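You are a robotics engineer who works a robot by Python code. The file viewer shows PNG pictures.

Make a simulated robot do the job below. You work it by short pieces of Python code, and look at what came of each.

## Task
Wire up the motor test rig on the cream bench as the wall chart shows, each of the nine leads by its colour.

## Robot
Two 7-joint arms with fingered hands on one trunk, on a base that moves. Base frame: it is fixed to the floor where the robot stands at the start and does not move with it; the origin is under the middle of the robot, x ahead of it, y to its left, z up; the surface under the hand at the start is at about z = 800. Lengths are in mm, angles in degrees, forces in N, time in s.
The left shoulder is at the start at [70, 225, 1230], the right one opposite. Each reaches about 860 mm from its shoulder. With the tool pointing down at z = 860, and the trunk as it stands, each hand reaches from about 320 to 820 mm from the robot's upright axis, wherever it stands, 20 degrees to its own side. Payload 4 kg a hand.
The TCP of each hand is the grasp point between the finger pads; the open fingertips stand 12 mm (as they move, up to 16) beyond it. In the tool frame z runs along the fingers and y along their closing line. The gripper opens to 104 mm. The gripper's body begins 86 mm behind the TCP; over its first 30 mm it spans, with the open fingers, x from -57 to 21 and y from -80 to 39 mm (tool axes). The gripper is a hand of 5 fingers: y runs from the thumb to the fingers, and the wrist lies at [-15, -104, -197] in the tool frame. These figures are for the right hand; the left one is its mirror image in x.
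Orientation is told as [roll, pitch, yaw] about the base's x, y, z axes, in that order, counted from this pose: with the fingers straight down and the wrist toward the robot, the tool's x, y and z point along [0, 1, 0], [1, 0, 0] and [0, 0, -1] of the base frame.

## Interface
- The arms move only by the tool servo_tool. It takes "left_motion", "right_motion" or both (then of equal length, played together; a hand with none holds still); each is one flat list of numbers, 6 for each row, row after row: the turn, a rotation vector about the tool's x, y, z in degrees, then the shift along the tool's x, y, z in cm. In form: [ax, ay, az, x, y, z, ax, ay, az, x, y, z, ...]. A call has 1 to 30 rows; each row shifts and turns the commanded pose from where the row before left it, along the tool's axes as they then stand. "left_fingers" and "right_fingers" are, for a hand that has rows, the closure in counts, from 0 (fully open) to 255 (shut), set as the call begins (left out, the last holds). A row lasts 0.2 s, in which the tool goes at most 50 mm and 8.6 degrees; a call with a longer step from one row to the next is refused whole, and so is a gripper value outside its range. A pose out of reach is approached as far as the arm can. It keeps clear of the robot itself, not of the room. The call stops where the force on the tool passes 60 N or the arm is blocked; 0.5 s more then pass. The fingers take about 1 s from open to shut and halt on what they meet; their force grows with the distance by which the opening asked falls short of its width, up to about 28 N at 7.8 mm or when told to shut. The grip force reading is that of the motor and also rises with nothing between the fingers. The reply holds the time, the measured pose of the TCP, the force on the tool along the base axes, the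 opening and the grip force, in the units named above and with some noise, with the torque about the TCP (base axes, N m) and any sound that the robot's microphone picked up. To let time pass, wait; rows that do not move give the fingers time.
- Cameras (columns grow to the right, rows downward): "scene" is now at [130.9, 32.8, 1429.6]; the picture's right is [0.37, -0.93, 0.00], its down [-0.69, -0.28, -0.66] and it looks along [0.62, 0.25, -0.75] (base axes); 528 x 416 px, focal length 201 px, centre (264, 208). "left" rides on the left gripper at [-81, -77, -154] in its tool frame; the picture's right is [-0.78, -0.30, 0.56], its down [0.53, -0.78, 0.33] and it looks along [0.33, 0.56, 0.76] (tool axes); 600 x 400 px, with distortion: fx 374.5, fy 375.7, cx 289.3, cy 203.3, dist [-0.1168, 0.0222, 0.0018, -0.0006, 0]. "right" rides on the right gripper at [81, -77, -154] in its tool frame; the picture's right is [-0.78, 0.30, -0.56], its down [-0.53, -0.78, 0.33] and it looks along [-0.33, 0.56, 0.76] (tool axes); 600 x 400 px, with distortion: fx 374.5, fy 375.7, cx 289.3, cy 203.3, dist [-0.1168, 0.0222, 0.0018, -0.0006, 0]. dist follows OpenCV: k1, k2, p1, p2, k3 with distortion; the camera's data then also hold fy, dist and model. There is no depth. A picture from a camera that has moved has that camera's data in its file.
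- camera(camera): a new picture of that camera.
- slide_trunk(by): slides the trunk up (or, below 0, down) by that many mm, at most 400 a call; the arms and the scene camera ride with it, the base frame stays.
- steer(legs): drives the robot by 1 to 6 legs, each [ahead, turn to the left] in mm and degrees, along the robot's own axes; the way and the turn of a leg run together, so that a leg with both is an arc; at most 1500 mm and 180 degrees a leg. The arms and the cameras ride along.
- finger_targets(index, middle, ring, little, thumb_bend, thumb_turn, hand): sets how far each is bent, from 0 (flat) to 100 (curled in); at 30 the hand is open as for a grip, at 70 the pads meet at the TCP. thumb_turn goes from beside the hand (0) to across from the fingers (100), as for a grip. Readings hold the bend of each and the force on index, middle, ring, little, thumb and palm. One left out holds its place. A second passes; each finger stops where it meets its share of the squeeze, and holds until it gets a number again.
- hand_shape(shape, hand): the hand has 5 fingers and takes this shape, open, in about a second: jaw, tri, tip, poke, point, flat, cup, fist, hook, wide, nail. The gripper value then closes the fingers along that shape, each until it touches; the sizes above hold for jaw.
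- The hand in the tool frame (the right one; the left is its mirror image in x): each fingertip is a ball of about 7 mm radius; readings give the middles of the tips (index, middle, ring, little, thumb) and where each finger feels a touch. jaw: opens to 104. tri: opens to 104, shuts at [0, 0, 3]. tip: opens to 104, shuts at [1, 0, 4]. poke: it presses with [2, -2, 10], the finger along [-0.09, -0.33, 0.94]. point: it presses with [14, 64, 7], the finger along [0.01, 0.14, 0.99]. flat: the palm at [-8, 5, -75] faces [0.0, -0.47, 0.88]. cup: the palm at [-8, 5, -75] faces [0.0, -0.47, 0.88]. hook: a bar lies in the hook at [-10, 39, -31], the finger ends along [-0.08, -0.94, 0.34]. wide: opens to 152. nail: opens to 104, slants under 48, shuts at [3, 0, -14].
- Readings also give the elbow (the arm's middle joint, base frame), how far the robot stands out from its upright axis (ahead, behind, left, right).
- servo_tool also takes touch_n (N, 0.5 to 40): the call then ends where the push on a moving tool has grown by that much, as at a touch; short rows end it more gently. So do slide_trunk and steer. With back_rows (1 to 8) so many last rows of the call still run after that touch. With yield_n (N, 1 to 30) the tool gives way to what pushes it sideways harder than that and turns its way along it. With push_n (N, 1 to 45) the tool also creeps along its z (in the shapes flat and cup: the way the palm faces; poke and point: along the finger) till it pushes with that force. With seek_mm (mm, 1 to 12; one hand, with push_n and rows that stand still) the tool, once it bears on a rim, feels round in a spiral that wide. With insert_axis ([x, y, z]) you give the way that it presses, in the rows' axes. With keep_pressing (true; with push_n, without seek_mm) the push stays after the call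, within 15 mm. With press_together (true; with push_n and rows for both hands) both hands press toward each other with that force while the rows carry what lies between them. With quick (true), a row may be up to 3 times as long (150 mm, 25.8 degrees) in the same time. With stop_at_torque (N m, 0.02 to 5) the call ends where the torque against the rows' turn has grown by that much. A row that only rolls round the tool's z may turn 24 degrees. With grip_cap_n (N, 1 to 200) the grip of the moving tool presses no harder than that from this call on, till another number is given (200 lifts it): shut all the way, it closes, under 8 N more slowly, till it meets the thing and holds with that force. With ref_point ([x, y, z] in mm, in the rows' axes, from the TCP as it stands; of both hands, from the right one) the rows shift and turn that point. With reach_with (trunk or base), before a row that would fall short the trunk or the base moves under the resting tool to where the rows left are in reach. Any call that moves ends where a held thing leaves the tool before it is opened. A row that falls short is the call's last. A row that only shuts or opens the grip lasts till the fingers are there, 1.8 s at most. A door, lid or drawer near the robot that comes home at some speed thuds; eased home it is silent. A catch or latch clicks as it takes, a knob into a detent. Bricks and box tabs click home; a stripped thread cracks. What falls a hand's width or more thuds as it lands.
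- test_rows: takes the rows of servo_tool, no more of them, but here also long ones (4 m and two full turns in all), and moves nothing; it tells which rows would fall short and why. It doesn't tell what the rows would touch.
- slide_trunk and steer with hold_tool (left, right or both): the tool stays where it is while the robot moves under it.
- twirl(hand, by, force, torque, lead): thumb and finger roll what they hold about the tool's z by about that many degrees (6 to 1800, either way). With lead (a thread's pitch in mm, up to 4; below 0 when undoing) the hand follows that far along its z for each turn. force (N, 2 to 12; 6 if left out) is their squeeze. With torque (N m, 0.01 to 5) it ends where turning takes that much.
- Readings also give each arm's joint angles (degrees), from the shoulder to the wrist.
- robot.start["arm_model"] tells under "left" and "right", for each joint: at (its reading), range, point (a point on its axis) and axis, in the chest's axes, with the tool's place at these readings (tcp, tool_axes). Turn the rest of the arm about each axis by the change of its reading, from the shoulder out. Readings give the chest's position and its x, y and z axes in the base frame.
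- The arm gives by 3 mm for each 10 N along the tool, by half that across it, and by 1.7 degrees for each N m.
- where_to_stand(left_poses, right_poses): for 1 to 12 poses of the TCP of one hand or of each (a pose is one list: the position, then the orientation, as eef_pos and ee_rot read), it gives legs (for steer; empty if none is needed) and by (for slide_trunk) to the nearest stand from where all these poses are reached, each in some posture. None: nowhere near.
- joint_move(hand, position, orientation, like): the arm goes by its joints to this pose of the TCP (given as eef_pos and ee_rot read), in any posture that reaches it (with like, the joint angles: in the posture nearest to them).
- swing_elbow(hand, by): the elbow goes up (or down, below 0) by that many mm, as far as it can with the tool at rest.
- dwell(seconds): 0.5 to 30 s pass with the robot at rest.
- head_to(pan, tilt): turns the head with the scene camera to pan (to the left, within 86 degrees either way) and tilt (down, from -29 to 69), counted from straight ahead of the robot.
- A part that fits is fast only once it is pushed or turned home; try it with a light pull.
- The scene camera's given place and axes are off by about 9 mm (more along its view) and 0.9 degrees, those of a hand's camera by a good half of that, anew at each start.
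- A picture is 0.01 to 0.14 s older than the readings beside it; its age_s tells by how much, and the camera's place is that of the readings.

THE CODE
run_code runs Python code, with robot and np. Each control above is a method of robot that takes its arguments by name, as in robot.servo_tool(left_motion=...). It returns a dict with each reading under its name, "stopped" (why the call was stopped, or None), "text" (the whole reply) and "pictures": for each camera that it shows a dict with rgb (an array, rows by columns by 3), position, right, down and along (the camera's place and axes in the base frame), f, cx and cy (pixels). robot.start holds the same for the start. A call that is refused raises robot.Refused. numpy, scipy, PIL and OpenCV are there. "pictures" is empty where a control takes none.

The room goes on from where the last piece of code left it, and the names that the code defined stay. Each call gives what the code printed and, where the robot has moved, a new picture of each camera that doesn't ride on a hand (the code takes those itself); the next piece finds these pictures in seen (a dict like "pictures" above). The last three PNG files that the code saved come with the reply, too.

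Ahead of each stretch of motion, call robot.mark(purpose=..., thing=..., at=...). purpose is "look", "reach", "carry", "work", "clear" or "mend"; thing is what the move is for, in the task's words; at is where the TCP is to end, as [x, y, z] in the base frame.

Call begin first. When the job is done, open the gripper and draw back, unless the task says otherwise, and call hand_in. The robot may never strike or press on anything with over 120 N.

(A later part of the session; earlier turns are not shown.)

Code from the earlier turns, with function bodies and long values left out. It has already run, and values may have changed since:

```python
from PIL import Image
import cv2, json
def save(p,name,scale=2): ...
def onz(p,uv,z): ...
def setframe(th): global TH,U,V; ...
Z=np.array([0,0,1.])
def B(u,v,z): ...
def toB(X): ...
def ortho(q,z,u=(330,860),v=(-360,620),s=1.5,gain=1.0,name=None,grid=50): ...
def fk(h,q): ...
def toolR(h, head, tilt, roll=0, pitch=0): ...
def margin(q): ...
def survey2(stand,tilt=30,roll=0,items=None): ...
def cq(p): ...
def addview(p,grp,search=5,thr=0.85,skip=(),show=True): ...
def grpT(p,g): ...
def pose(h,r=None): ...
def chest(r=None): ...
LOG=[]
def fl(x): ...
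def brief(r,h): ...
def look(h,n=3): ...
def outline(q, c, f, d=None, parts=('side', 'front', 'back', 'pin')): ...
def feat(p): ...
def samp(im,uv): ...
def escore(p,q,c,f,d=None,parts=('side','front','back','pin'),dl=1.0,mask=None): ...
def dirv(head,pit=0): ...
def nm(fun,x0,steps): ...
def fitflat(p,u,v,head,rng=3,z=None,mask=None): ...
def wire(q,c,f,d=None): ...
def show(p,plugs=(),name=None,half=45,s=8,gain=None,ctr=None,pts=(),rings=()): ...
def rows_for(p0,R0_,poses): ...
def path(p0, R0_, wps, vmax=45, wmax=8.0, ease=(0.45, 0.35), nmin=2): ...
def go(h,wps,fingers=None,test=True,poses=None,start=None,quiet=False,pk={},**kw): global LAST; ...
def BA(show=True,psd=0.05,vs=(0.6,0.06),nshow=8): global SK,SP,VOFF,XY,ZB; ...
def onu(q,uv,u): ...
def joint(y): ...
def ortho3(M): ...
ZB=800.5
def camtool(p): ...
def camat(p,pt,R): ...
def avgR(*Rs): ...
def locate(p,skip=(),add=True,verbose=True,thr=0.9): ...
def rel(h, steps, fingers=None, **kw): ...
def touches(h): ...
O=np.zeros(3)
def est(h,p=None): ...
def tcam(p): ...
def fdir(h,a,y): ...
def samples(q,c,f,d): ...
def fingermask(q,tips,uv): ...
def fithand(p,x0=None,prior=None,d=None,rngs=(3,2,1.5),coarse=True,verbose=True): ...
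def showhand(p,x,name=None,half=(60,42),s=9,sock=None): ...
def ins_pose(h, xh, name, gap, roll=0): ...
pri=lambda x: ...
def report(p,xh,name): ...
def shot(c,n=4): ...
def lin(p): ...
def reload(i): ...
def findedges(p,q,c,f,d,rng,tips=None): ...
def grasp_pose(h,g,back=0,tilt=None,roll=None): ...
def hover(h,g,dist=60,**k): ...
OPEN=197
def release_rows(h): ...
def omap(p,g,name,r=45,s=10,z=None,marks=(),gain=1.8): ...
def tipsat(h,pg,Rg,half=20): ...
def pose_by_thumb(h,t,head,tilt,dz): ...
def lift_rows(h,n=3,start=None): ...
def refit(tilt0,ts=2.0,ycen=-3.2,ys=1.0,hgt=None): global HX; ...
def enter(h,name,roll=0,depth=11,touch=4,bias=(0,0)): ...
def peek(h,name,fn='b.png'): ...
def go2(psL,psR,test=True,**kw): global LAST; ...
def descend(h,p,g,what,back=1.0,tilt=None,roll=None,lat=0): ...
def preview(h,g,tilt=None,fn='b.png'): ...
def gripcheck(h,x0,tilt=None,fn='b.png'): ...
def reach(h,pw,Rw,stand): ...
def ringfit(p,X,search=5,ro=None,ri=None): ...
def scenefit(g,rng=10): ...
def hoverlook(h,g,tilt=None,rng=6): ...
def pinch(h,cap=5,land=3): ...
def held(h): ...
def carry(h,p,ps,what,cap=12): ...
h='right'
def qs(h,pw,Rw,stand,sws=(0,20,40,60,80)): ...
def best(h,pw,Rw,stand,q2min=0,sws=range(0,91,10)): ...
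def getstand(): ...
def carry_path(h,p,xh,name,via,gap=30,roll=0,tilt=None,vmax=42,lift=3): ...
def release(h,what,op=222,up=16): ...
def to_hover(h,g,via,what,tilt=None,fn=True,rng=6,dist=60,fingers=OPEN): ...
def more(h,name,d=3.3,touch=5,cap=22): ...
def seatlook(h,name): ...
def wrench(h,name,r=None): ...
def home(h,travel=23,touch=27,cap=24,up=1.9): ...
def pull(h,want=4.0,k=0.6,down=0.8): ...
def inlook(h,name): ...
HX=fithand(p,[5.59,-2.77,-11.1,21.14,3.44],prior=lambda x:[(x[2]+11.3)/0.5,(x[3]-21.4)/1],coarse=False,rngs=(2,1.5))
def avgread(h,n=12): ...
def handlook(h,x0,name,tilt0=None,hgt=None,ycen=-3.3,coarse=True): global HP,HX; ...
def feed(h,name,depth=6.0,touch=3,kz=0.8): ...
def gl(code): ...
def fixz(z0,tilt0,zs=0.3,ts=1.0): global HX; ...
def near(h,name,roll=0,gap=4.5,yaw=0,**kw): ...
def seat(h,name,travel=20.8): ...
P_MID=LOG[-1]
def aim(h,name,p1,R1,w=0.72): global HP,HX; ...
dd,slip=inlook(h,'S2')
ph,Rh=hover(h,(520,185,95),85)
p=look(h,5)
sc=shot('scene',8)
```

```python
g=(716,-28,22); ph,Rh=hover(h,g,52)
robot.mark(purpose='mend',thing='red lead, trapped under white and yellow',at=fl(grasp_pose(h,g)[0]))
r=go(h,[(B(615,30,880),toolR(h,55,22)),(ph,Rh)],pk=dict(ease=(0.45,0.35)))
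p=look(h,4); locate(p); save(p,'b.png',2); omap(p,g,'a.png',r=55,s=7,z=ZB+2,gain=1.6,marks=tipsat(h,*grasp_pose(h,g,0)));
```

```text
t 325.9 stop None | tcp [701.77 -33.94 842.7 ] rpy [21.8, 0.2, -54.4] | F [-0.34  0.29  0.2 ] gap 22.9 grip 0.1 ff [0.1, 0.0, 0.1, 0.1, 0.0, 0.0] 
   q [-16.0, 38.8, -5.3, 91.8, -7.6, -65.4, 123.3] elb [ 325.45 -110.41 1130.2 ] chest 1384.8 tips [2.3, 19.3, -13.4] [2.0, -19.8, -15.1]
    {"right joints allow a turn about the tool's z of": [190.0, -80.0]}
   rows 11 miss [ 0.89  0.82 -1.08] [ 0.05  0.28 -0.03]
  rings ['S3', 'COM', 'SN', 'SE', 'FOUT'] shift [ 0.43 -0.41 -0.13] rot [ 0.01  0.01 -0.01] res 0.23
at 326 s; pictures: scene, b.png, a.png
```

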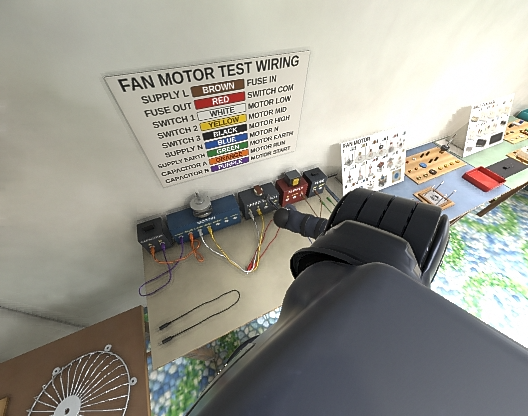

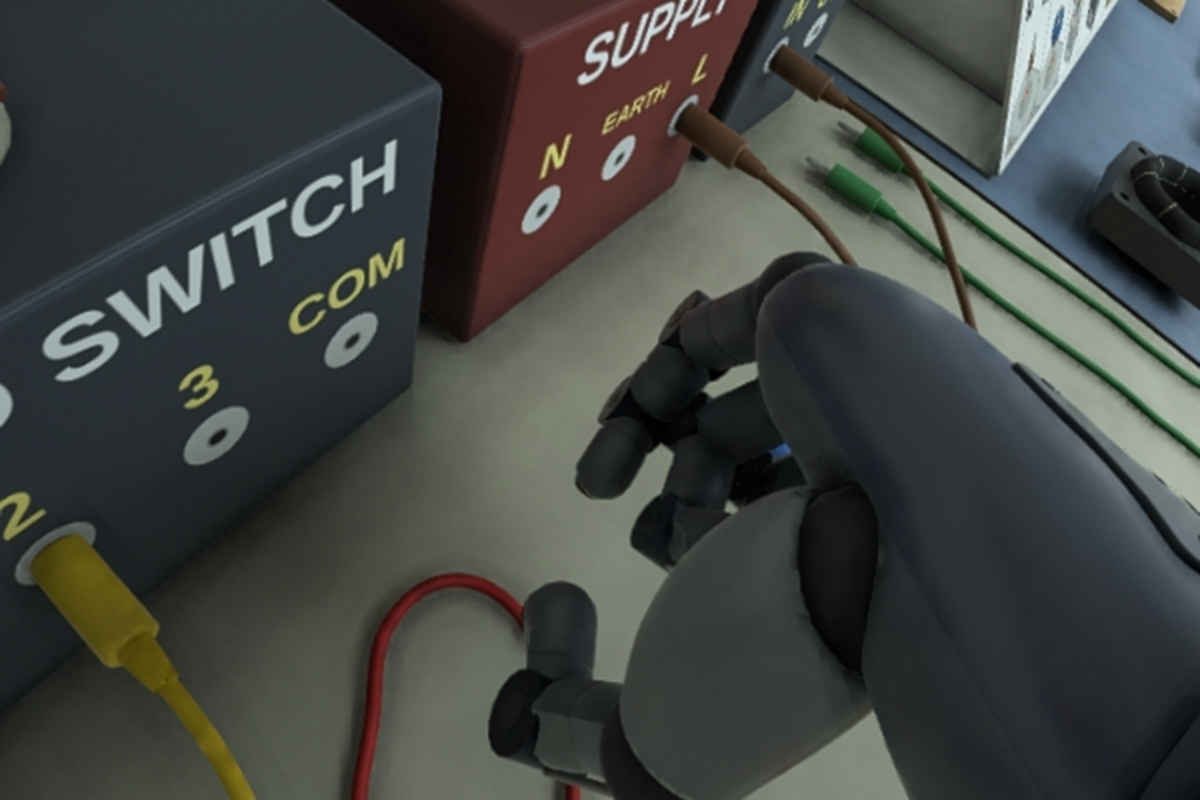

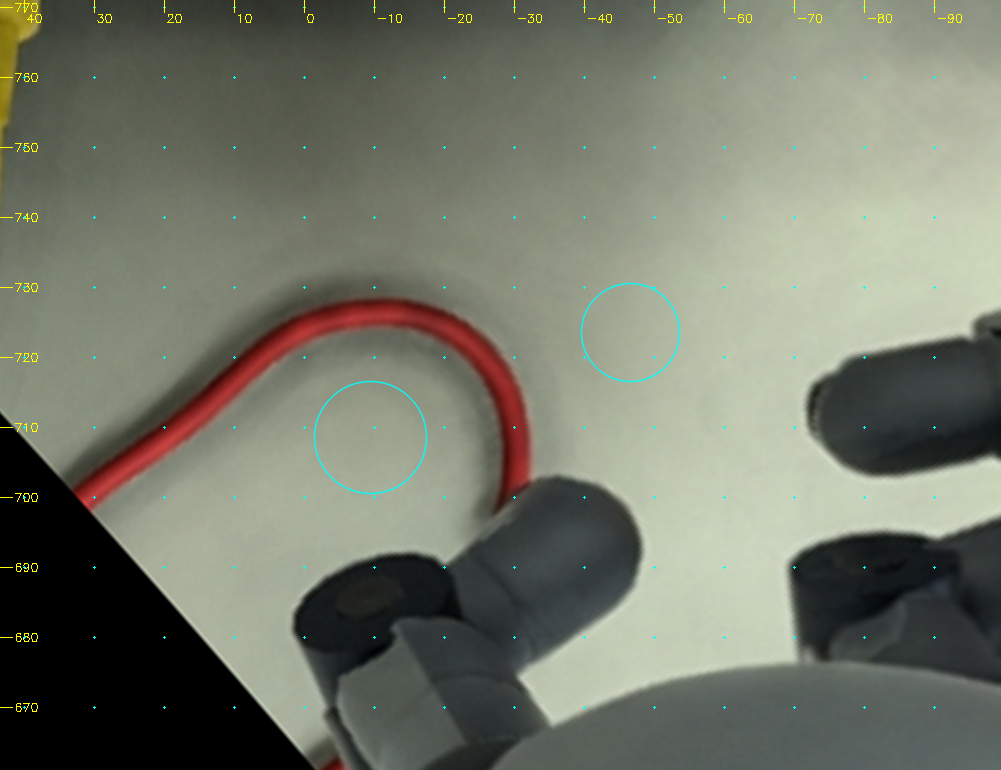

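```python
g=(715,-28.5,20); pg,Rg=grasp_pose(h,g,0)
ps=path(*p['est'],[(pg+Z*18-dirv(g[2])*2,Rg),(pg+Z*1.2,Rg)],vmax=17,wmax=5,ease=(0.6,0.25))
r=go(h,None,poses=ps,start=p['est'],quiet=True)
r=pinch(h,cap=12)
p=look(h,4); locate(p); im=np.clip(p['rgb']*1.6,0,255).astype(np.uint8); Image.fromarray(cv2.resize(im[180:360,170:400],None,fx=5,fy=5,interpolation=cv2.INTER_CUBIC)).save('a.png')
```

```text
landed z 793.8 F 3.7
   touch 0 [-3.0, 20.6, -7.2] z 799.4
   touch 4 [-2.0, -21.6, -7.8] z 800.3
t 329.8 stop None | tcp [717.88 -28.18 794.1 ] rpy [22.0, -0.1, -56.2] | F [-0.97 -0.18  5.6 ] gap 0.0 grip 3.8 ff [0.6, 0.1, 0.0, 0.0, 4.6, 0.1] 
   q [-8.3, 33.8, -9.4, 78.1, -12.6, -59.6, 126.0] elb [ 345.34  -73.35 1108.3 ] chest 1385.4 tips [3.8, 4.0, -12.9] [3.2, -10.2, -14.9]
    {"right joints allow a turn about the tool's z of": [150.0, -70.0], 'left_mean force': [0.24, -0.04, 0.29], 'right_mean force': [-0.06, -0.11, 4.02], 'right_touch': [[-0.8, 6.1, -7.2], None, None, None, [-0.9, -5.1, -6.7]]}
   touch 0 [-0.8, 6.1, -7.2] z 800.5
   touch 4 [-0.9, -5.1, -6.7] z 800.0
  rings ['S3', 'COM', 'SN', 'SE'] shift [-0.04 -0.06 -0.21] rot [ 0.  0. -0.] res 0.05
at 330 s; pictures: scene, a.png
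```

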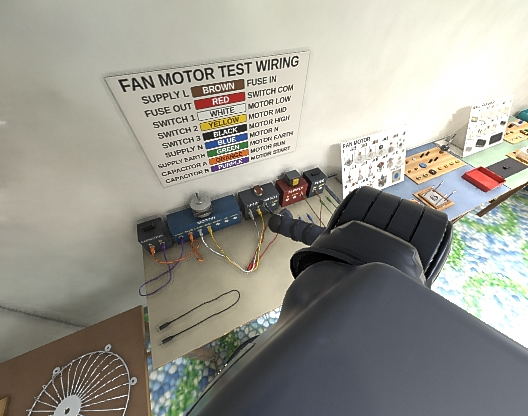

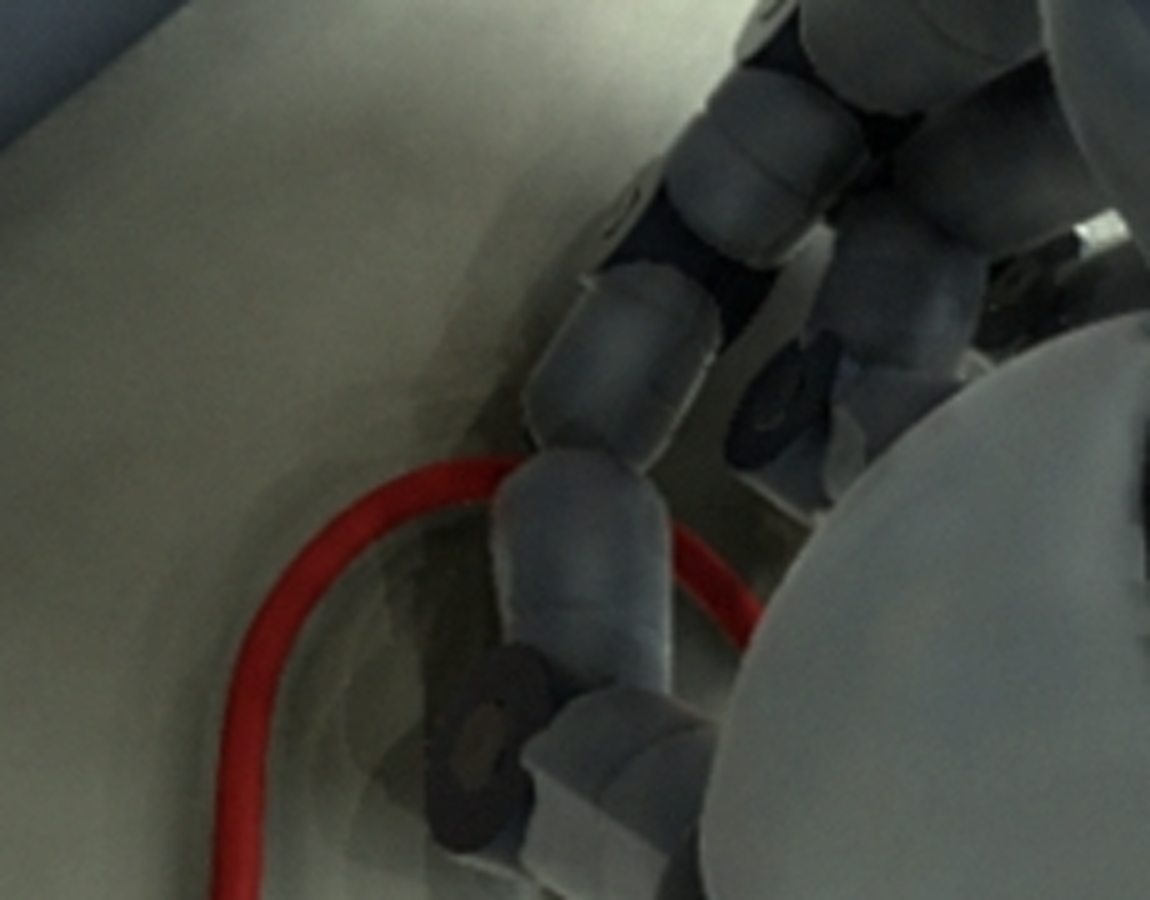

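```python
cands=[q_ for q_ in LOG if 'tool' in q_ and np.linalg.norm(toB(q_['tool'][0])-[562.7,-6.5,836.4])<3]
qy=cands[-1]
way=[(716,-28,20),(655,-42,-8),(545,-52,-28),(450,-55,-28),(402,-90,-20),(391,-150,-12),(392,-215,-8)]
out=ortho(cq(qy),ZB+2,u=(340,720),v=(-340,60),s=2.6,gain=1.3)
for a_,b_ in zip(way[:-1],way[1:]): cv2.line(out,(int((60-a_[1])*2.6),int((720-a_[0])*2.6)),(int((60-b_[1])*2.6),int((720-b_[0])*2.6)),(255,0,255),1)
Image.fromarray(out).save('a.png')
st=p['est']; z0=st[0][2]
def dragpose(w):
    pg,Rg=grasp_pose(h,w,0); pg[2]=z0; return pg,Rg
ps=path(*st,[dragpose(w) for w in way[1:]],vmax=24,wmax=6,ease=(0.35,0.4)); print(len(ps))
print(robot.test_rows(right_motion=rows_for(*st,ps))['text'])
stand=getstand()
for w in way[1:]: print(w); qs(h,*dragpose(w),stand,sws=(0,30,60))
```

```text
23
every row is in reach
right fingertips at the last pose, as now bent (base frame): [[432.0, -120.0, 806.0], [407.0, -115.0, 834.0], [388.0, -113.0, 835.0], [375.0, -113.0, 836.0], [429.0, -108.0, 807.0]]
(655, -42, -8)
   sw 0 [ -3.  -2.  30.  81. -43. -65. 114.] elbow [  72. -226. -330.] margin 21
   sw 30 [ -9.  16.   8.  81. -26. -77. 132.] elbow [  41. -320. -315.] margin 38
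   sw 60 [ -7.  35. -17.  81.  -7. -82. 151.] elbow [  55. -410. -274.] margin 21
(545, -52, -28)
   sw 0 [-13.  -7.  29.  91. -43. -78. 131.] elbow [  15. -194. -324.] margin 16
   sw 30 [-19.  12.   8.  91. -24. -90. 149.] elbow [ -17. -299. -310.] margin 23
   sw 60 [-18.  33. -15.  91.  -3. -96. 170.] elbow [   3. -401. -272.] margin 2
(450, -55, -28)
   sw 0 [-25. -16.  31. 101. -45. -71. 131.] elbow [ -51. -142. -296.] margin 7
   sw 30 [-33.   5.  10. 101. -30. -86. 151.] elbow [ -93. -255. -286.] margin 21
   sw 60 [-33.  27. -10. 101. -12. -94. 173.] elbow [ -75. -372. -259.] margin -1
(402, -90, -20)
   sw 0 [-17. -33.  61. 104. -43. -42. 103.] elbow [  -5.  -58. -276.] margin -10
   sw 30 [-36. -18.  33. 104. -40. -59. 127.] elbow [-101. -136. -268.] margin 5
   sw 60 [-44.   4.  12. 104. -31. -73. 148.] elbow [-147. -250. -249.] margin 22
(391, -150, -12)
   sw 0 [  4. -30.  97. 101.  -6. -29.  42.] elbow [  87.  -76. -295.] margin -7
   sw 30 [-21. -27.  65. 101. -25. -36.  86.] elbow [ -33.  -93. -285.] margin -4
   sw 60 [-40. -13.  39. 101. -31. -47. 118.] elbow [-128. -164. -258.] margin 10
(392, -215, -8)
   sw 0 [  5. -19. 106.  95.  10. -34.  20.] elbow [  93. -136. -317.] margin 4
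   sw 30 [-17. -20.  77.  95.  -6. -33.  62.] elbow [ -21. -133. -304.] margin 3
   sw 60 [-37. -10.  51.  95. -18. -38. 100.] elbow [-118. -183. -268.] margin 13
at 330 s; pictures: scene, a.png
```

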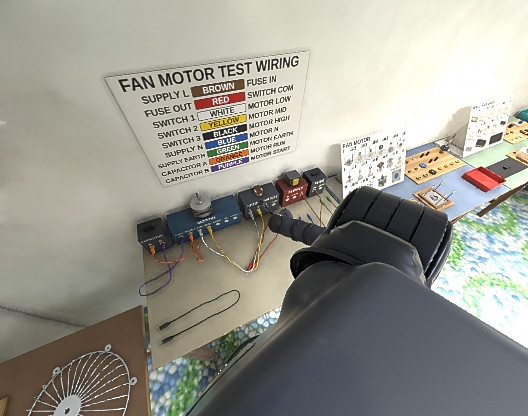

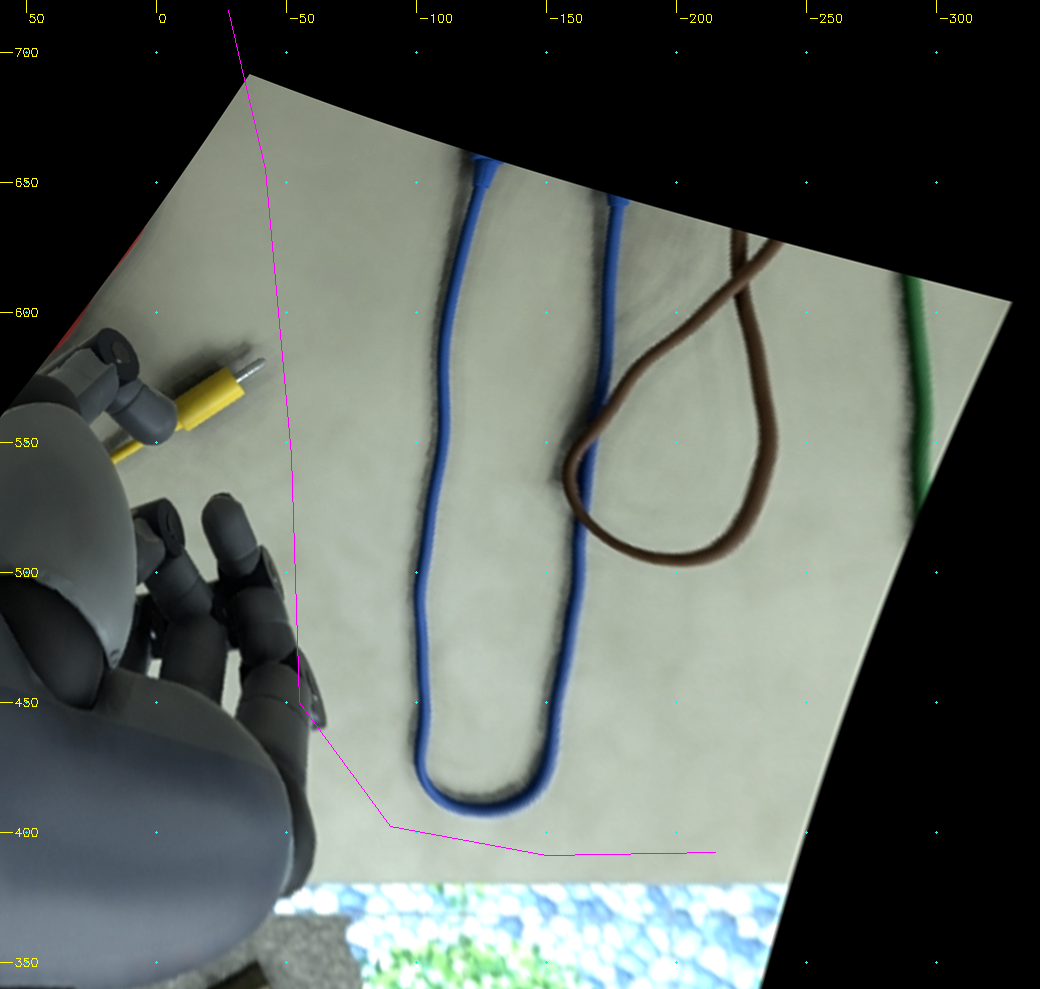

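```python
way=[(716,-28,20),(655,-42,-6),(550,-55,-24),(470,-75,-22),(432,-135,-12),(424,-205,-5)]
ps=path(*st,[dragpose(w) for w in way[1:]],vmax=24,wmax=6,ease=(0.35,0.4)); print(len(ps))
robot.mark(purpose='mend',thing='red lead, drawn out by its loop',at=fl(ps[-1][0]))
r=go(h,None,poses=ps,start=st,push_n=2.5,insert_axis=fl(st[1].T@-Z)); touches(h)
p=look(h,4); locate(p); save(p,'b.png',2)
sc=shot('scene',6); ortho(cq(sc),ZB+4,u=(370,800),v=(-300,320),s=2,name='a.png');
```

```text
20
t 334.2 stop None | tcp [ 425.46 -204.22  794.5 ] rpy [22.1, 0.1, -81.5] | F [-0.83  0.82  3.6 ] gap 0.0 grip 12.0 ff [0.0, 0.1, 0.0, 0.1, 3.0, 0.1] 
   q [-54.4, 23.2, 13.9, 95.4, -20.5, -53.6, 150.7] elb [ 132.88 -121.64 1194.9 ] chest 1385.4 tips [5.3, 3.0, -13.6] [2.9, -9.4, -15.6]
    {"right joints allow a turn about the tool's z of": [190.0, -60.0], 'right_touch': [None, None, None, None, [-0.9, -4.3, -6.6]]}
   rows 20 miss [-1.41  1.63  0.78] [ 0.11 -0.08 -0.13]
   touch 4 [-0.9, -4.3, -6.6] z 800.3
at 334 s; pictures: scene, b.png, a.png
```

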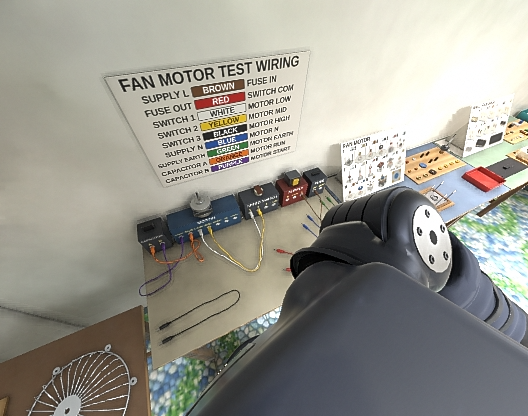

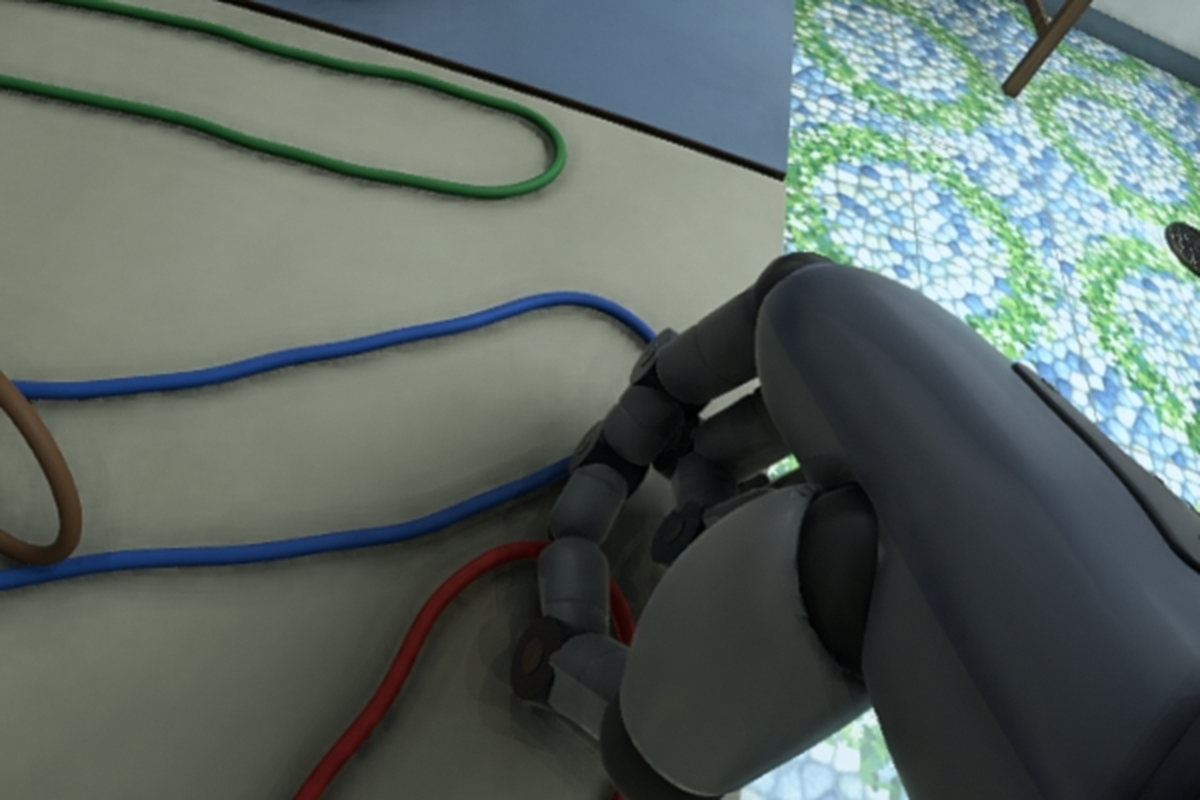

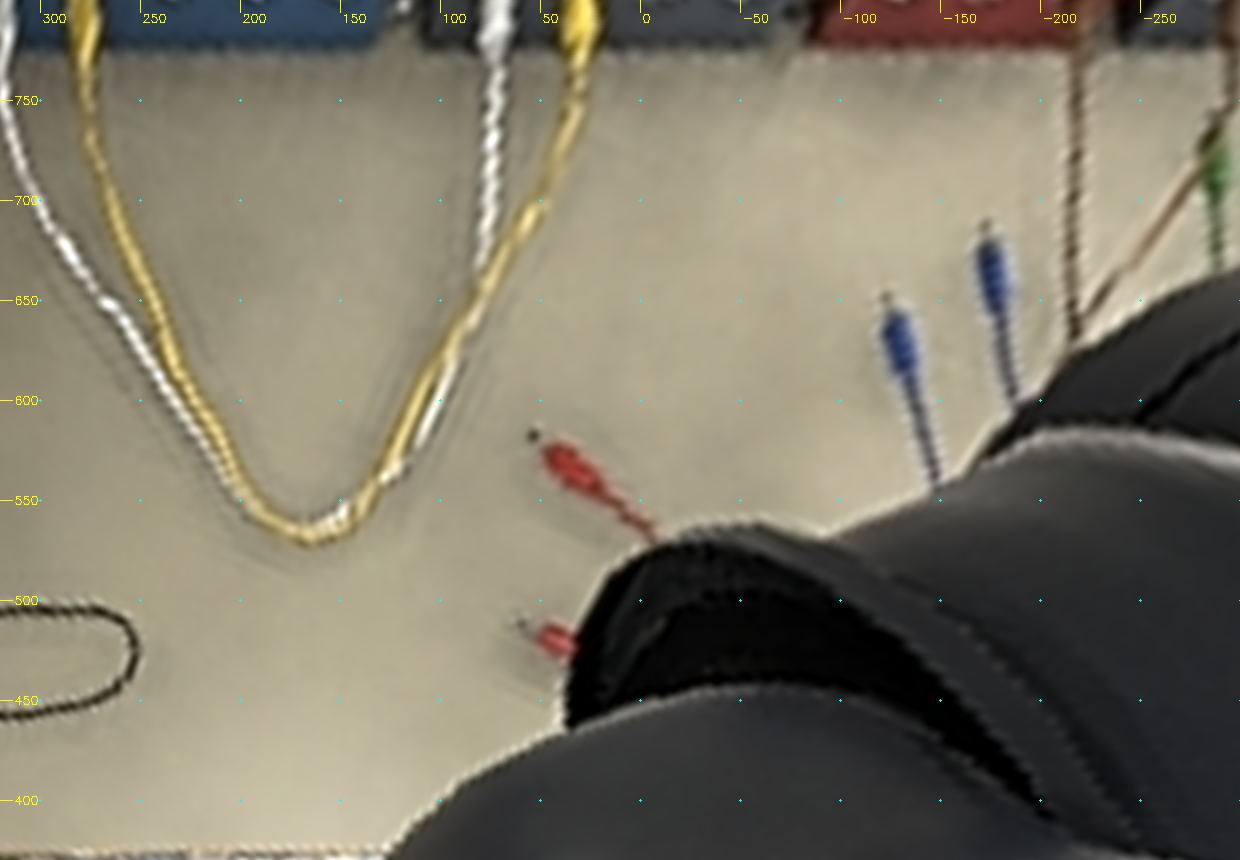

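```python
p,g=to_hover(h,(568,37,50),[(426,-203,815,-5),(455,-175,865,3),(520,-50,875,32)],'red lead, first plug',rng=8)
if p is not None: save(p,'b.png',2)
```

```text
t 336.7 stop None | tcp [554.27  21.48 847.1 ] rpy [21.8, 0.2, -26.3] | F [-0.44 -0.1   0.2 ] gap 24.3 grip 0.1 ff [0.1, 0.0, 0.1, 0.1, 0.0, 0.0] 
   q [-44.8, 33.2, 0.0, 112.4, -21.3, -46.8, 113.6] elb [ 196.94 -143.04 1174.7 ] chest 1384.2 tips [1.7, 19.9, -13.5] [1.6, -20.4, -15.1]
    {"right joints allow a turn about the tool's z of": [130.0, -310.0]}
   rows 10 miss [-1.62 -0.16 -4.1 ] [-0.09  0.27  0.07]
  plug [563.24  34.44  54.91] 3.9
at 337 s; pictures: scene, a.png, b.png
```

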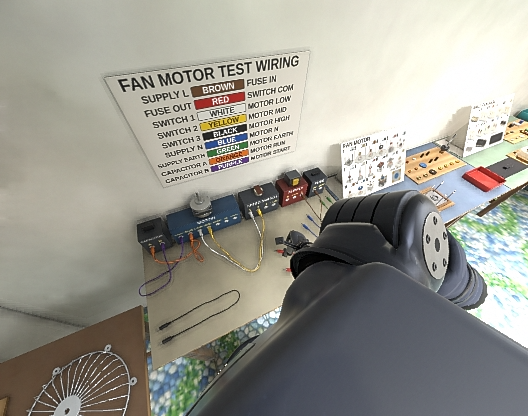

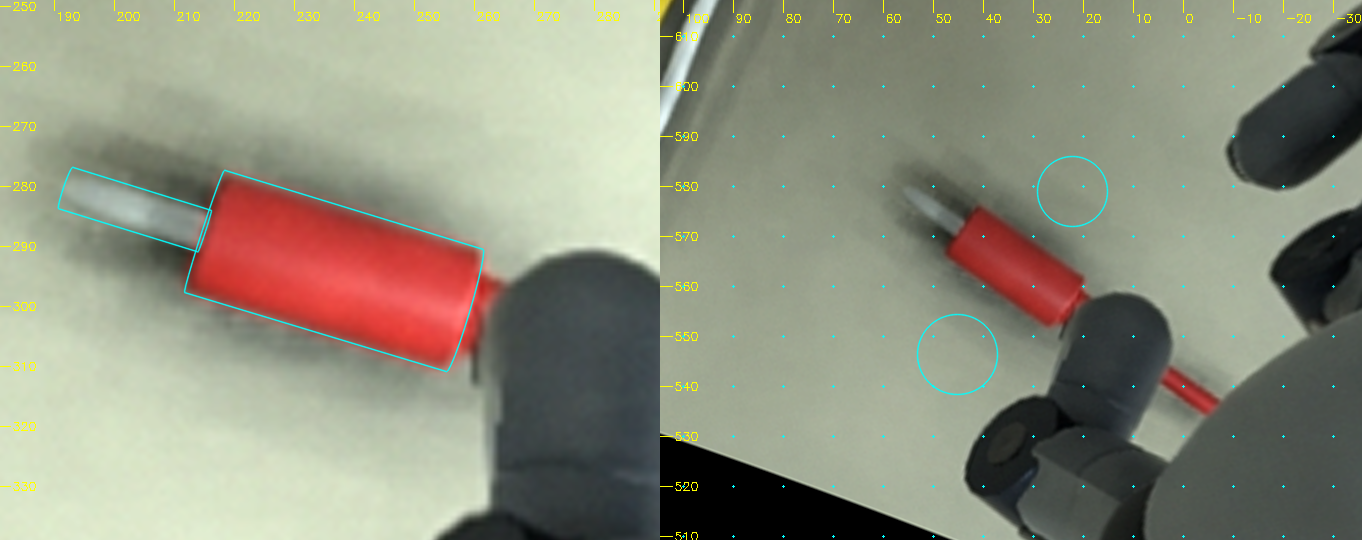

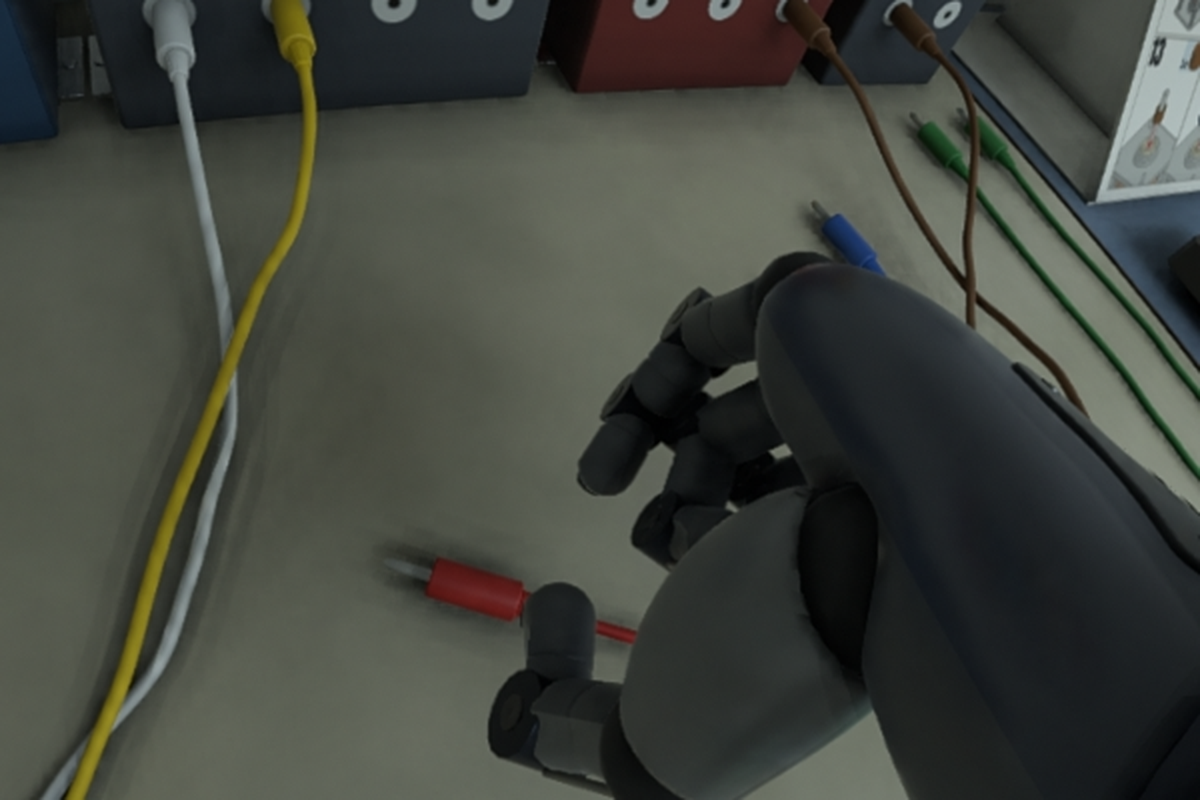

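```python
pg,Rg=descend(h,p,g,'red lead, first plug',back=2.3)
p,xh=preview(h,g)
```

```text
t 337.9 stop None | tcp [565.07  35.43 798.2 ] rpy [22.2, -0.1, -21.7] | F [0.62 0.88 0.  ] gap 24.3 grip 0.1 ff [0.0, 0.0, 0.1, 0.1, 0.0, 0.0] 
   q [-37.9, 31.1, -4.6, 100.7, -25.9, -38.3, 114.0] elb [ 214.55 -122.62 1148.6 ] chest 1384.5 tips [1.7, 19.9, -13.5] [1.6, -20.4, -15.1]
    {"right joints allow a turn about the tool's z of": [160.0, -310.0]}
   rows 5 miss [0.97 0.82 1.13] [ 0.15 -0.17 -0.24]
  in hand [ 1.63 -1.43 -7.64 21.92 -0.19  0.01 -0.31] sd [0.15 0.13 0.25 0.84 0.46] n [40, 15, 8, 16] tip [26.12 -1.52  2.21]
  plug from pinch centre: along 1.6, side(+index) -0.8, tips above touch 3.0
at 338 s; pictures: scene, b.png
```

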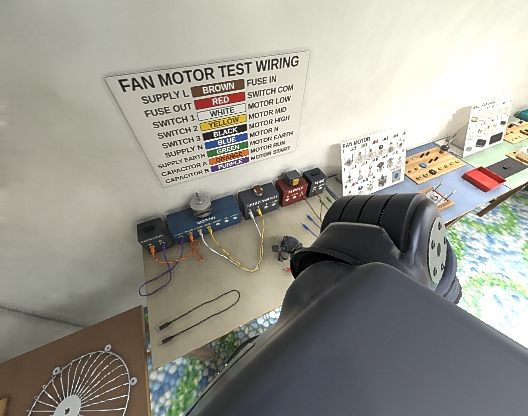

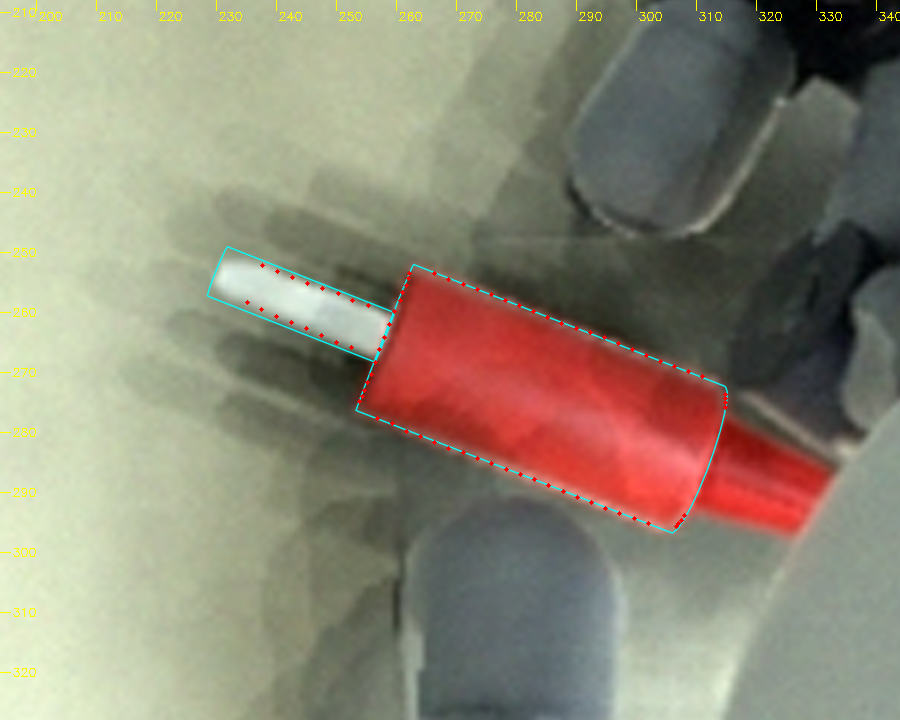

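```python
pinch(h); p,xh,HG=gripcheck(h,[4,-3,-12,22,0]); print(held(h))
q1=[q_ for q_ in LOG if 'tool' in q_ and np.linalg.norm(toB(q_['tool'][0])-[701.8,-33.9,842.7])<3][-1]
q2=[q_ for q_ in LOG if 'tool' in q_ and np.linalg.norm(toB(q_['tool'][0])-[554.3,21.5,847.1])<3][-1]
print('poster foot',toB(onz(cq(q1),(998/2,176/2),ZB)),toB(onz(cq(q2),(1095/2,203/2),ZB)),'rear foot',toB(onz(cq(q1),(822/2,55/2),ZB)))
ps=carry_path(h,p,xh,'FOUT',[(590,-30,890,42),(640,-190,915,15,2),(680,-285,880,2,4)],roll=4,vmax=40,gap=26)
```

```text
landed z 796.4 F 0.6
t 340.8 stop None | tcp [564.83  34.87 794.4 ] rpy [22.2, -0.2, -21.7] | F [-0.68  0.16  3.1 ] gap 6.4 grip 4.8 ff [5.1, 0.0, 0.0, 0.0, 5.3, 0.0] 
   q [-37.4, 30.6, -4.6, 99.6, -26.4, -37.6, 114.1] elb [ 215.98 -119.26 1148.2 ] chest 1384.1 tips [4.5, 9.0, -13.8] [2.9, -12.9, -15.6]
    {"right joints allow a turn about the tool's z of": [170.0, -310.0], 'right_touch': [[2.9, 3.9, -12.0], None, None, None, [3.4, -7.1, -13.3]]}
   touch 0 [2.9, 3.9, -12.0] z 806.6
   touch 4 [3.4, -7.1, -13.3] z 808.0
  in hand [  3.37  -2.75 -11.81  21.9   -0.77  -0.02  -0.34] sd [0.55 0.47 0.9  1.94 0.95] n [24, 15, 8, 16] tip [27.86 -3.1  -1.97]
  axis over bench 6.6 height over TCP if on bench 11.6
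True
poster foot [ 664.44 -389.77  800.32] [ 668.3  -391.41  800.32] rear foot [ 784.49 -386.37  800.32]
17 every row is in reach
at 341 s; pictures: scene, b.png
```

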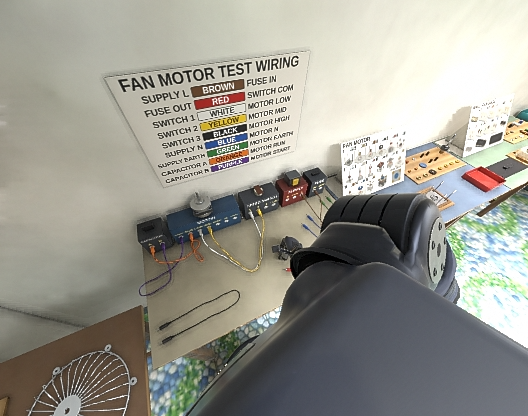

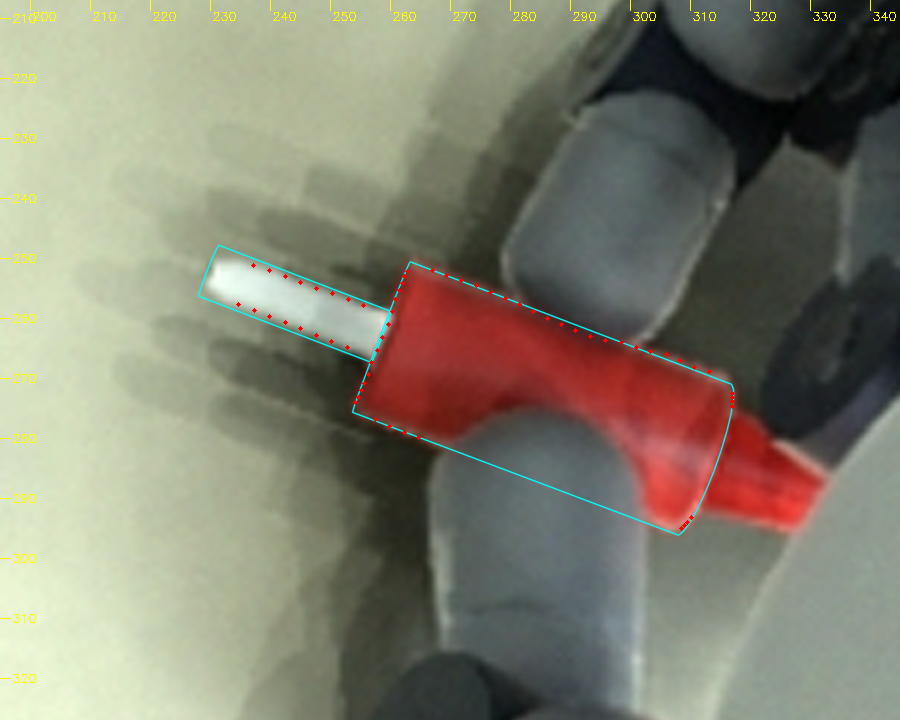

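```python
carry(h,p,ps,'red lead to FUSE OUT')
p,xh=handlook(h,xh,'FOUT',hgt=12.0)
sc=shot('scene',4); ortho(cq(sc),ZB+4,u=(380,800),v=(-360,460),s=1.6,name='b.png');
```

```text
t 344.7 stop None | tcp [ 727.65 -305.7   835.5 ] rpy [21.8, 4.3, -76.7] | F [-0.17 -0.27 -0.3 ] gap 4.6 grip 5.4 ff [6.5, 0.0, 0.0, 0.0, 6.2, 0.1] 
   q [-9.0, 48.4, 9.4, 49.9, 15.7, -43.6, 110.6] elb [ 379.25 -131.69 1168.4 ] chest 1384.3 tips [3.7, 7.9, -12.3] [3.1, -13.1, -15.4]
    {"right joints allow a turn about the tool's z of": [40.0, -80.0], 'right_touch': [[2.9, 3.3, -9.4], None, None, None, [3.0, -8.0, -11.6]]}
   rows 17 miss [ 3.3   0.37 -1.31] [0.26 0.21 0.45]
   touch 0 [2.9, 3.3, -9.4] z 845.0
   touch 4 [3.0, -8.0, -11.6] z 848.0
  rings ['FOUT'] shift [ 0.2  -0.22  0.12] rot [ 0. -0. -0.] res 0.03
  in hand [  3.52  -3.25 -10.91  19.33   0.15  -0.11  -0.17] sd [0.72 0.6  1.19 2.47 1.18] n [25, 15, 8, 12] tip [28.44 -3.18 -2.17]
  in hand [  3.54  -3.26 -11.04  20.18   0.33  -0.09  -0.16] sd [0.33 0.28 0.55 1.4  0.72] n [22, 15, 8, 12] tip [28.32 -3.1  -1.93]
  tip-socket (u,v,z) [-22.54   0.39  -1.59] yaw -0.8 pitch 1.7
at 345 s; pictures: scene, a.png, b.png
```

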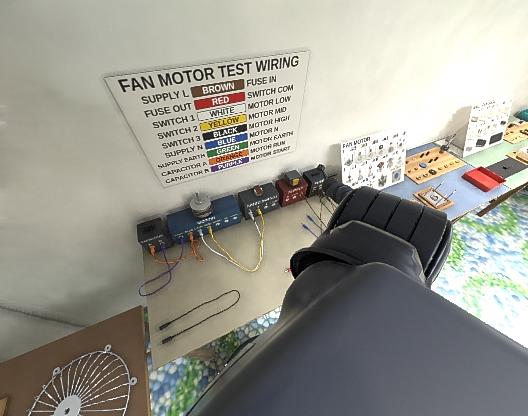

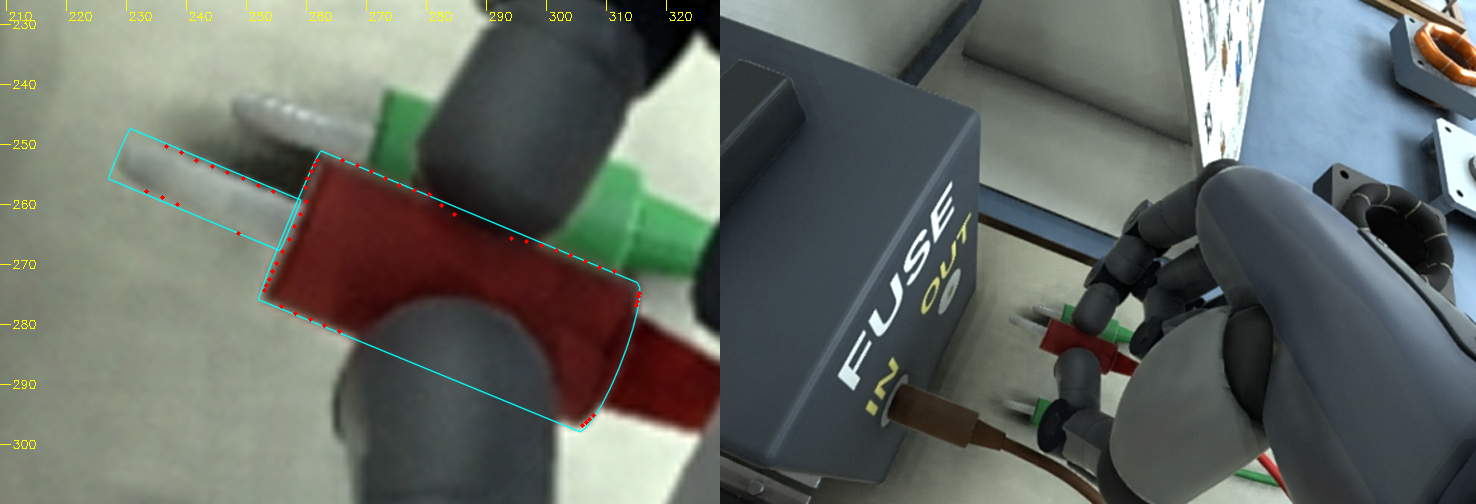

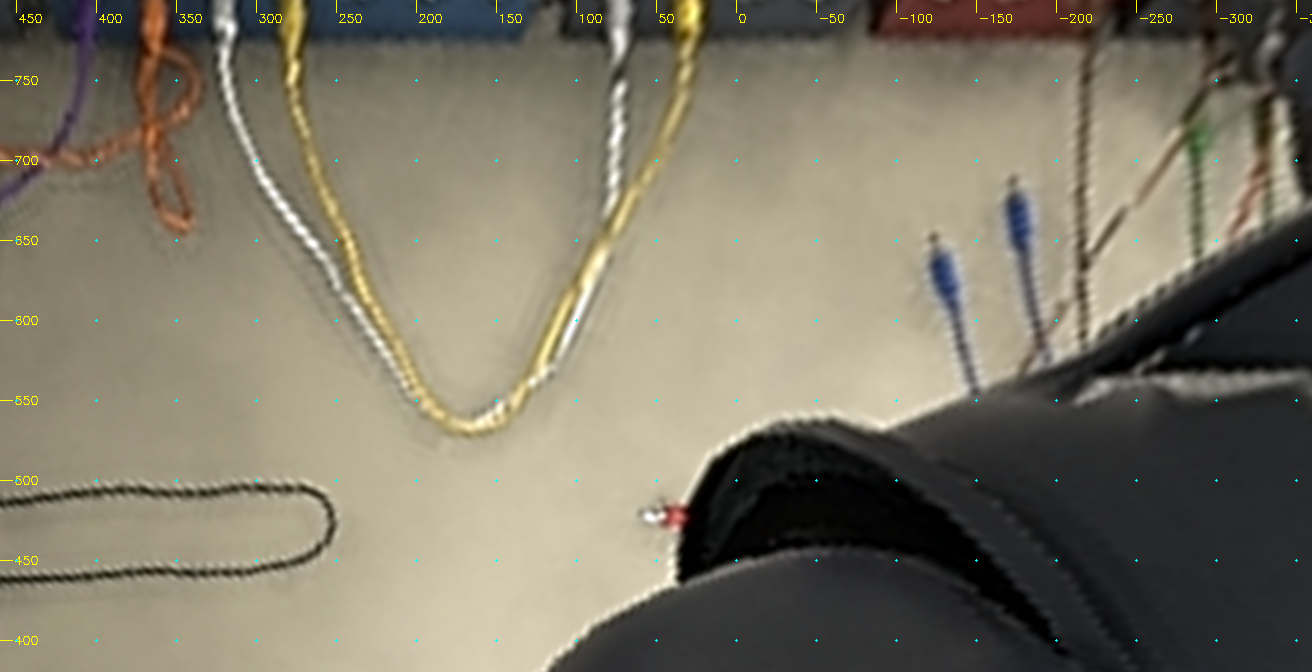

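```python
fixz(-10.9,21.7,0.2,0.5)
robot.mark(purpose='work',thing='red lead into FUSE OUT',at=fl(ins_pose(h,HX,'FOUT',-13.6,4)[0]))
d=near(h,'FOUT',roll=4,grip_cap_n=6.5)
```

```text
in hand [  3.35  -3.18 -10.86  21.57   0.97  -0.11  -0.16] sd [0.12 0.13 0.19 0.48 0.46] n [25, 15, 8, 12] tip [27.9  -2.73 -1.16]
t 346.0 stop None | tcp [ 745.3 -307.2  837.9] rpy [21.7, 3.9, -75.7] | F [0.65 0.15 0.1 ] gap 4.6 grip 4.2 ff [3.4, 0.0, 0.0, 0.0, 3.4, 0.0] 
   q [-4.0, 48.8, 7.5, 45.4, 15.6, -42.5, 107.6] elb [ 396.3 -124.6 1168.9] chest 1384.5 tips [3.7, 7.9, -12.3] [3.1, -13.1, -15.4]
    {"right joints allow a turn about the tool's z of": [40.0, -70.0], 'right_touch': [[2.3, 2.8, -9.5], None, None, None, [2.2, -6.6, -12.0]]}
  readings-commanded [-1.23 -0.7   0.83] ring (array([ 0.22, -0.94]), np.float64(0.88)) shift [-0.07  0.36 -0.14]
  in hand [  3.21  -3.47 -10.75  21.33   0.69  -0.16  -0.36] sd [0.12 0.14 0.22 0.49 0.45] n [24, 15, 8, 16] tip [27.8  -3.15 -1.14]
  tip-socket (u,v,z) [-5.54  0.2   0.44] yaw 0.0 pitch 0.3
at 346 s; pictures: scene, b.png
```

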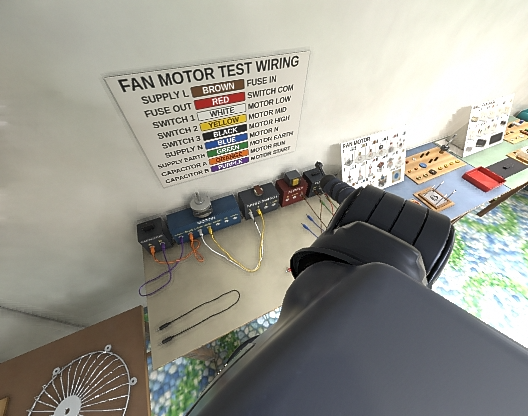

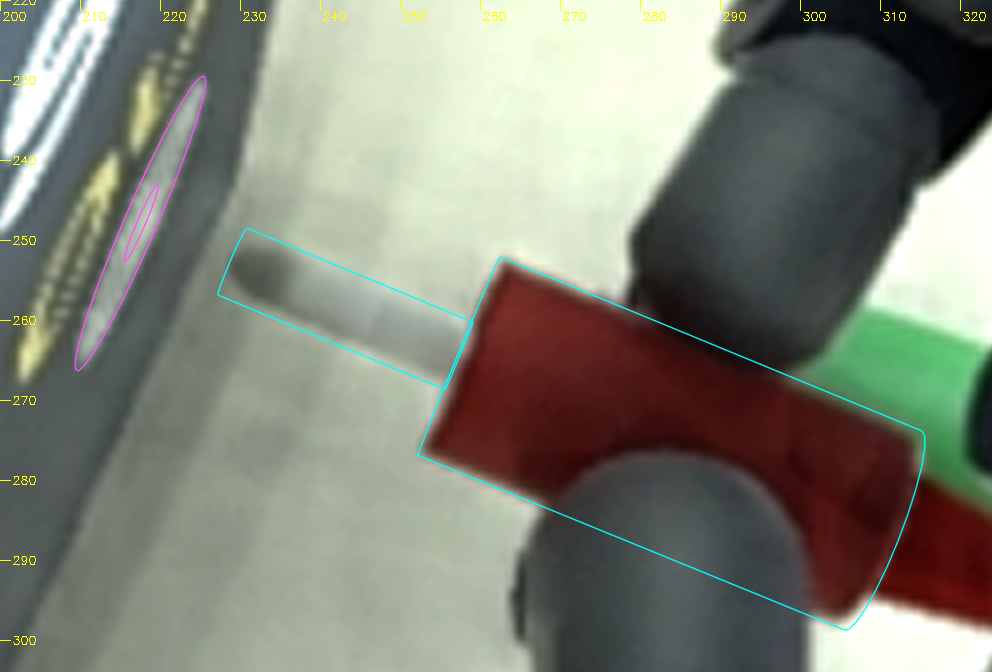

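```python
dd,slip=feed(h,'FOUT',touch=2.5,kz=0.6)
```

```text
tip-socket (u,v,z) [-5.54  0.2   0.44] yaw 0.0 pitch 0.3
t 348.2 stop stopped in row 8 (right hand): the force on the tool changed by as much as was asked; the commanded pose now lies on the row's line, as far along as the tool got | tcp [ 752.46 -305.64  837.3 ] rpy [21.7, 3.9, -75.7] | F [0.22 0.46 1.5 ] gap 5.3 grip 6.0 ff [5.6, 0.1, 0.0, 0.0, 6.4, 0.0] 
   q [-0.5, 48.6, 6.4, 42.1, 15.3, -41.6, 106.1] elb [ 409.52 -118.04 1165.7 ] chest 1384.5 tips [4.3, 7.3, -14.1] [3.1, -13.1, -15.4]
    {"right joints allow a turn about the tool's z of": [30.0, -70.0], 'stopped in row 8 (right hand)': "the force on the tool changed by as much as was asked; the commanded pose now lies on the row's line, as far along as the tool got", 'right_touch': [[0.1, 3.4, -10.2], None, None, None, [2.1, -8.0, -11.5]]}
   rows 8 miss [-4.37  1.7  -0.32] [0. 0. 0.]
   touch 0 [0.1, 3.4, -10.2] z 846.6
   touch 4 [2.1, -8.0, -11.5] z 849.3
  F [0.22 0.46 1.5 ] T about TCP [ 0.01  0.02 -0.01] about the pin [ 0.02  0.06 -0.02] tcp-socket [-23.02  -1.48 -11.89]
  in hand [  3.01  -3.35 -10.42  20.98   1.39  -0.11  -0.34] sd [0.23 0.22 0.42 0.9  0.56] n [24, 15, 8, 14] tip [27.65 -2.71 -0.97]
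  tip-socket (u,v,z) [ 2.64  0.55 -0.87] yaw -0.8 pitch 0.7
  slip in hand 0.1
at 348 s; pictures: scene, b.png
```

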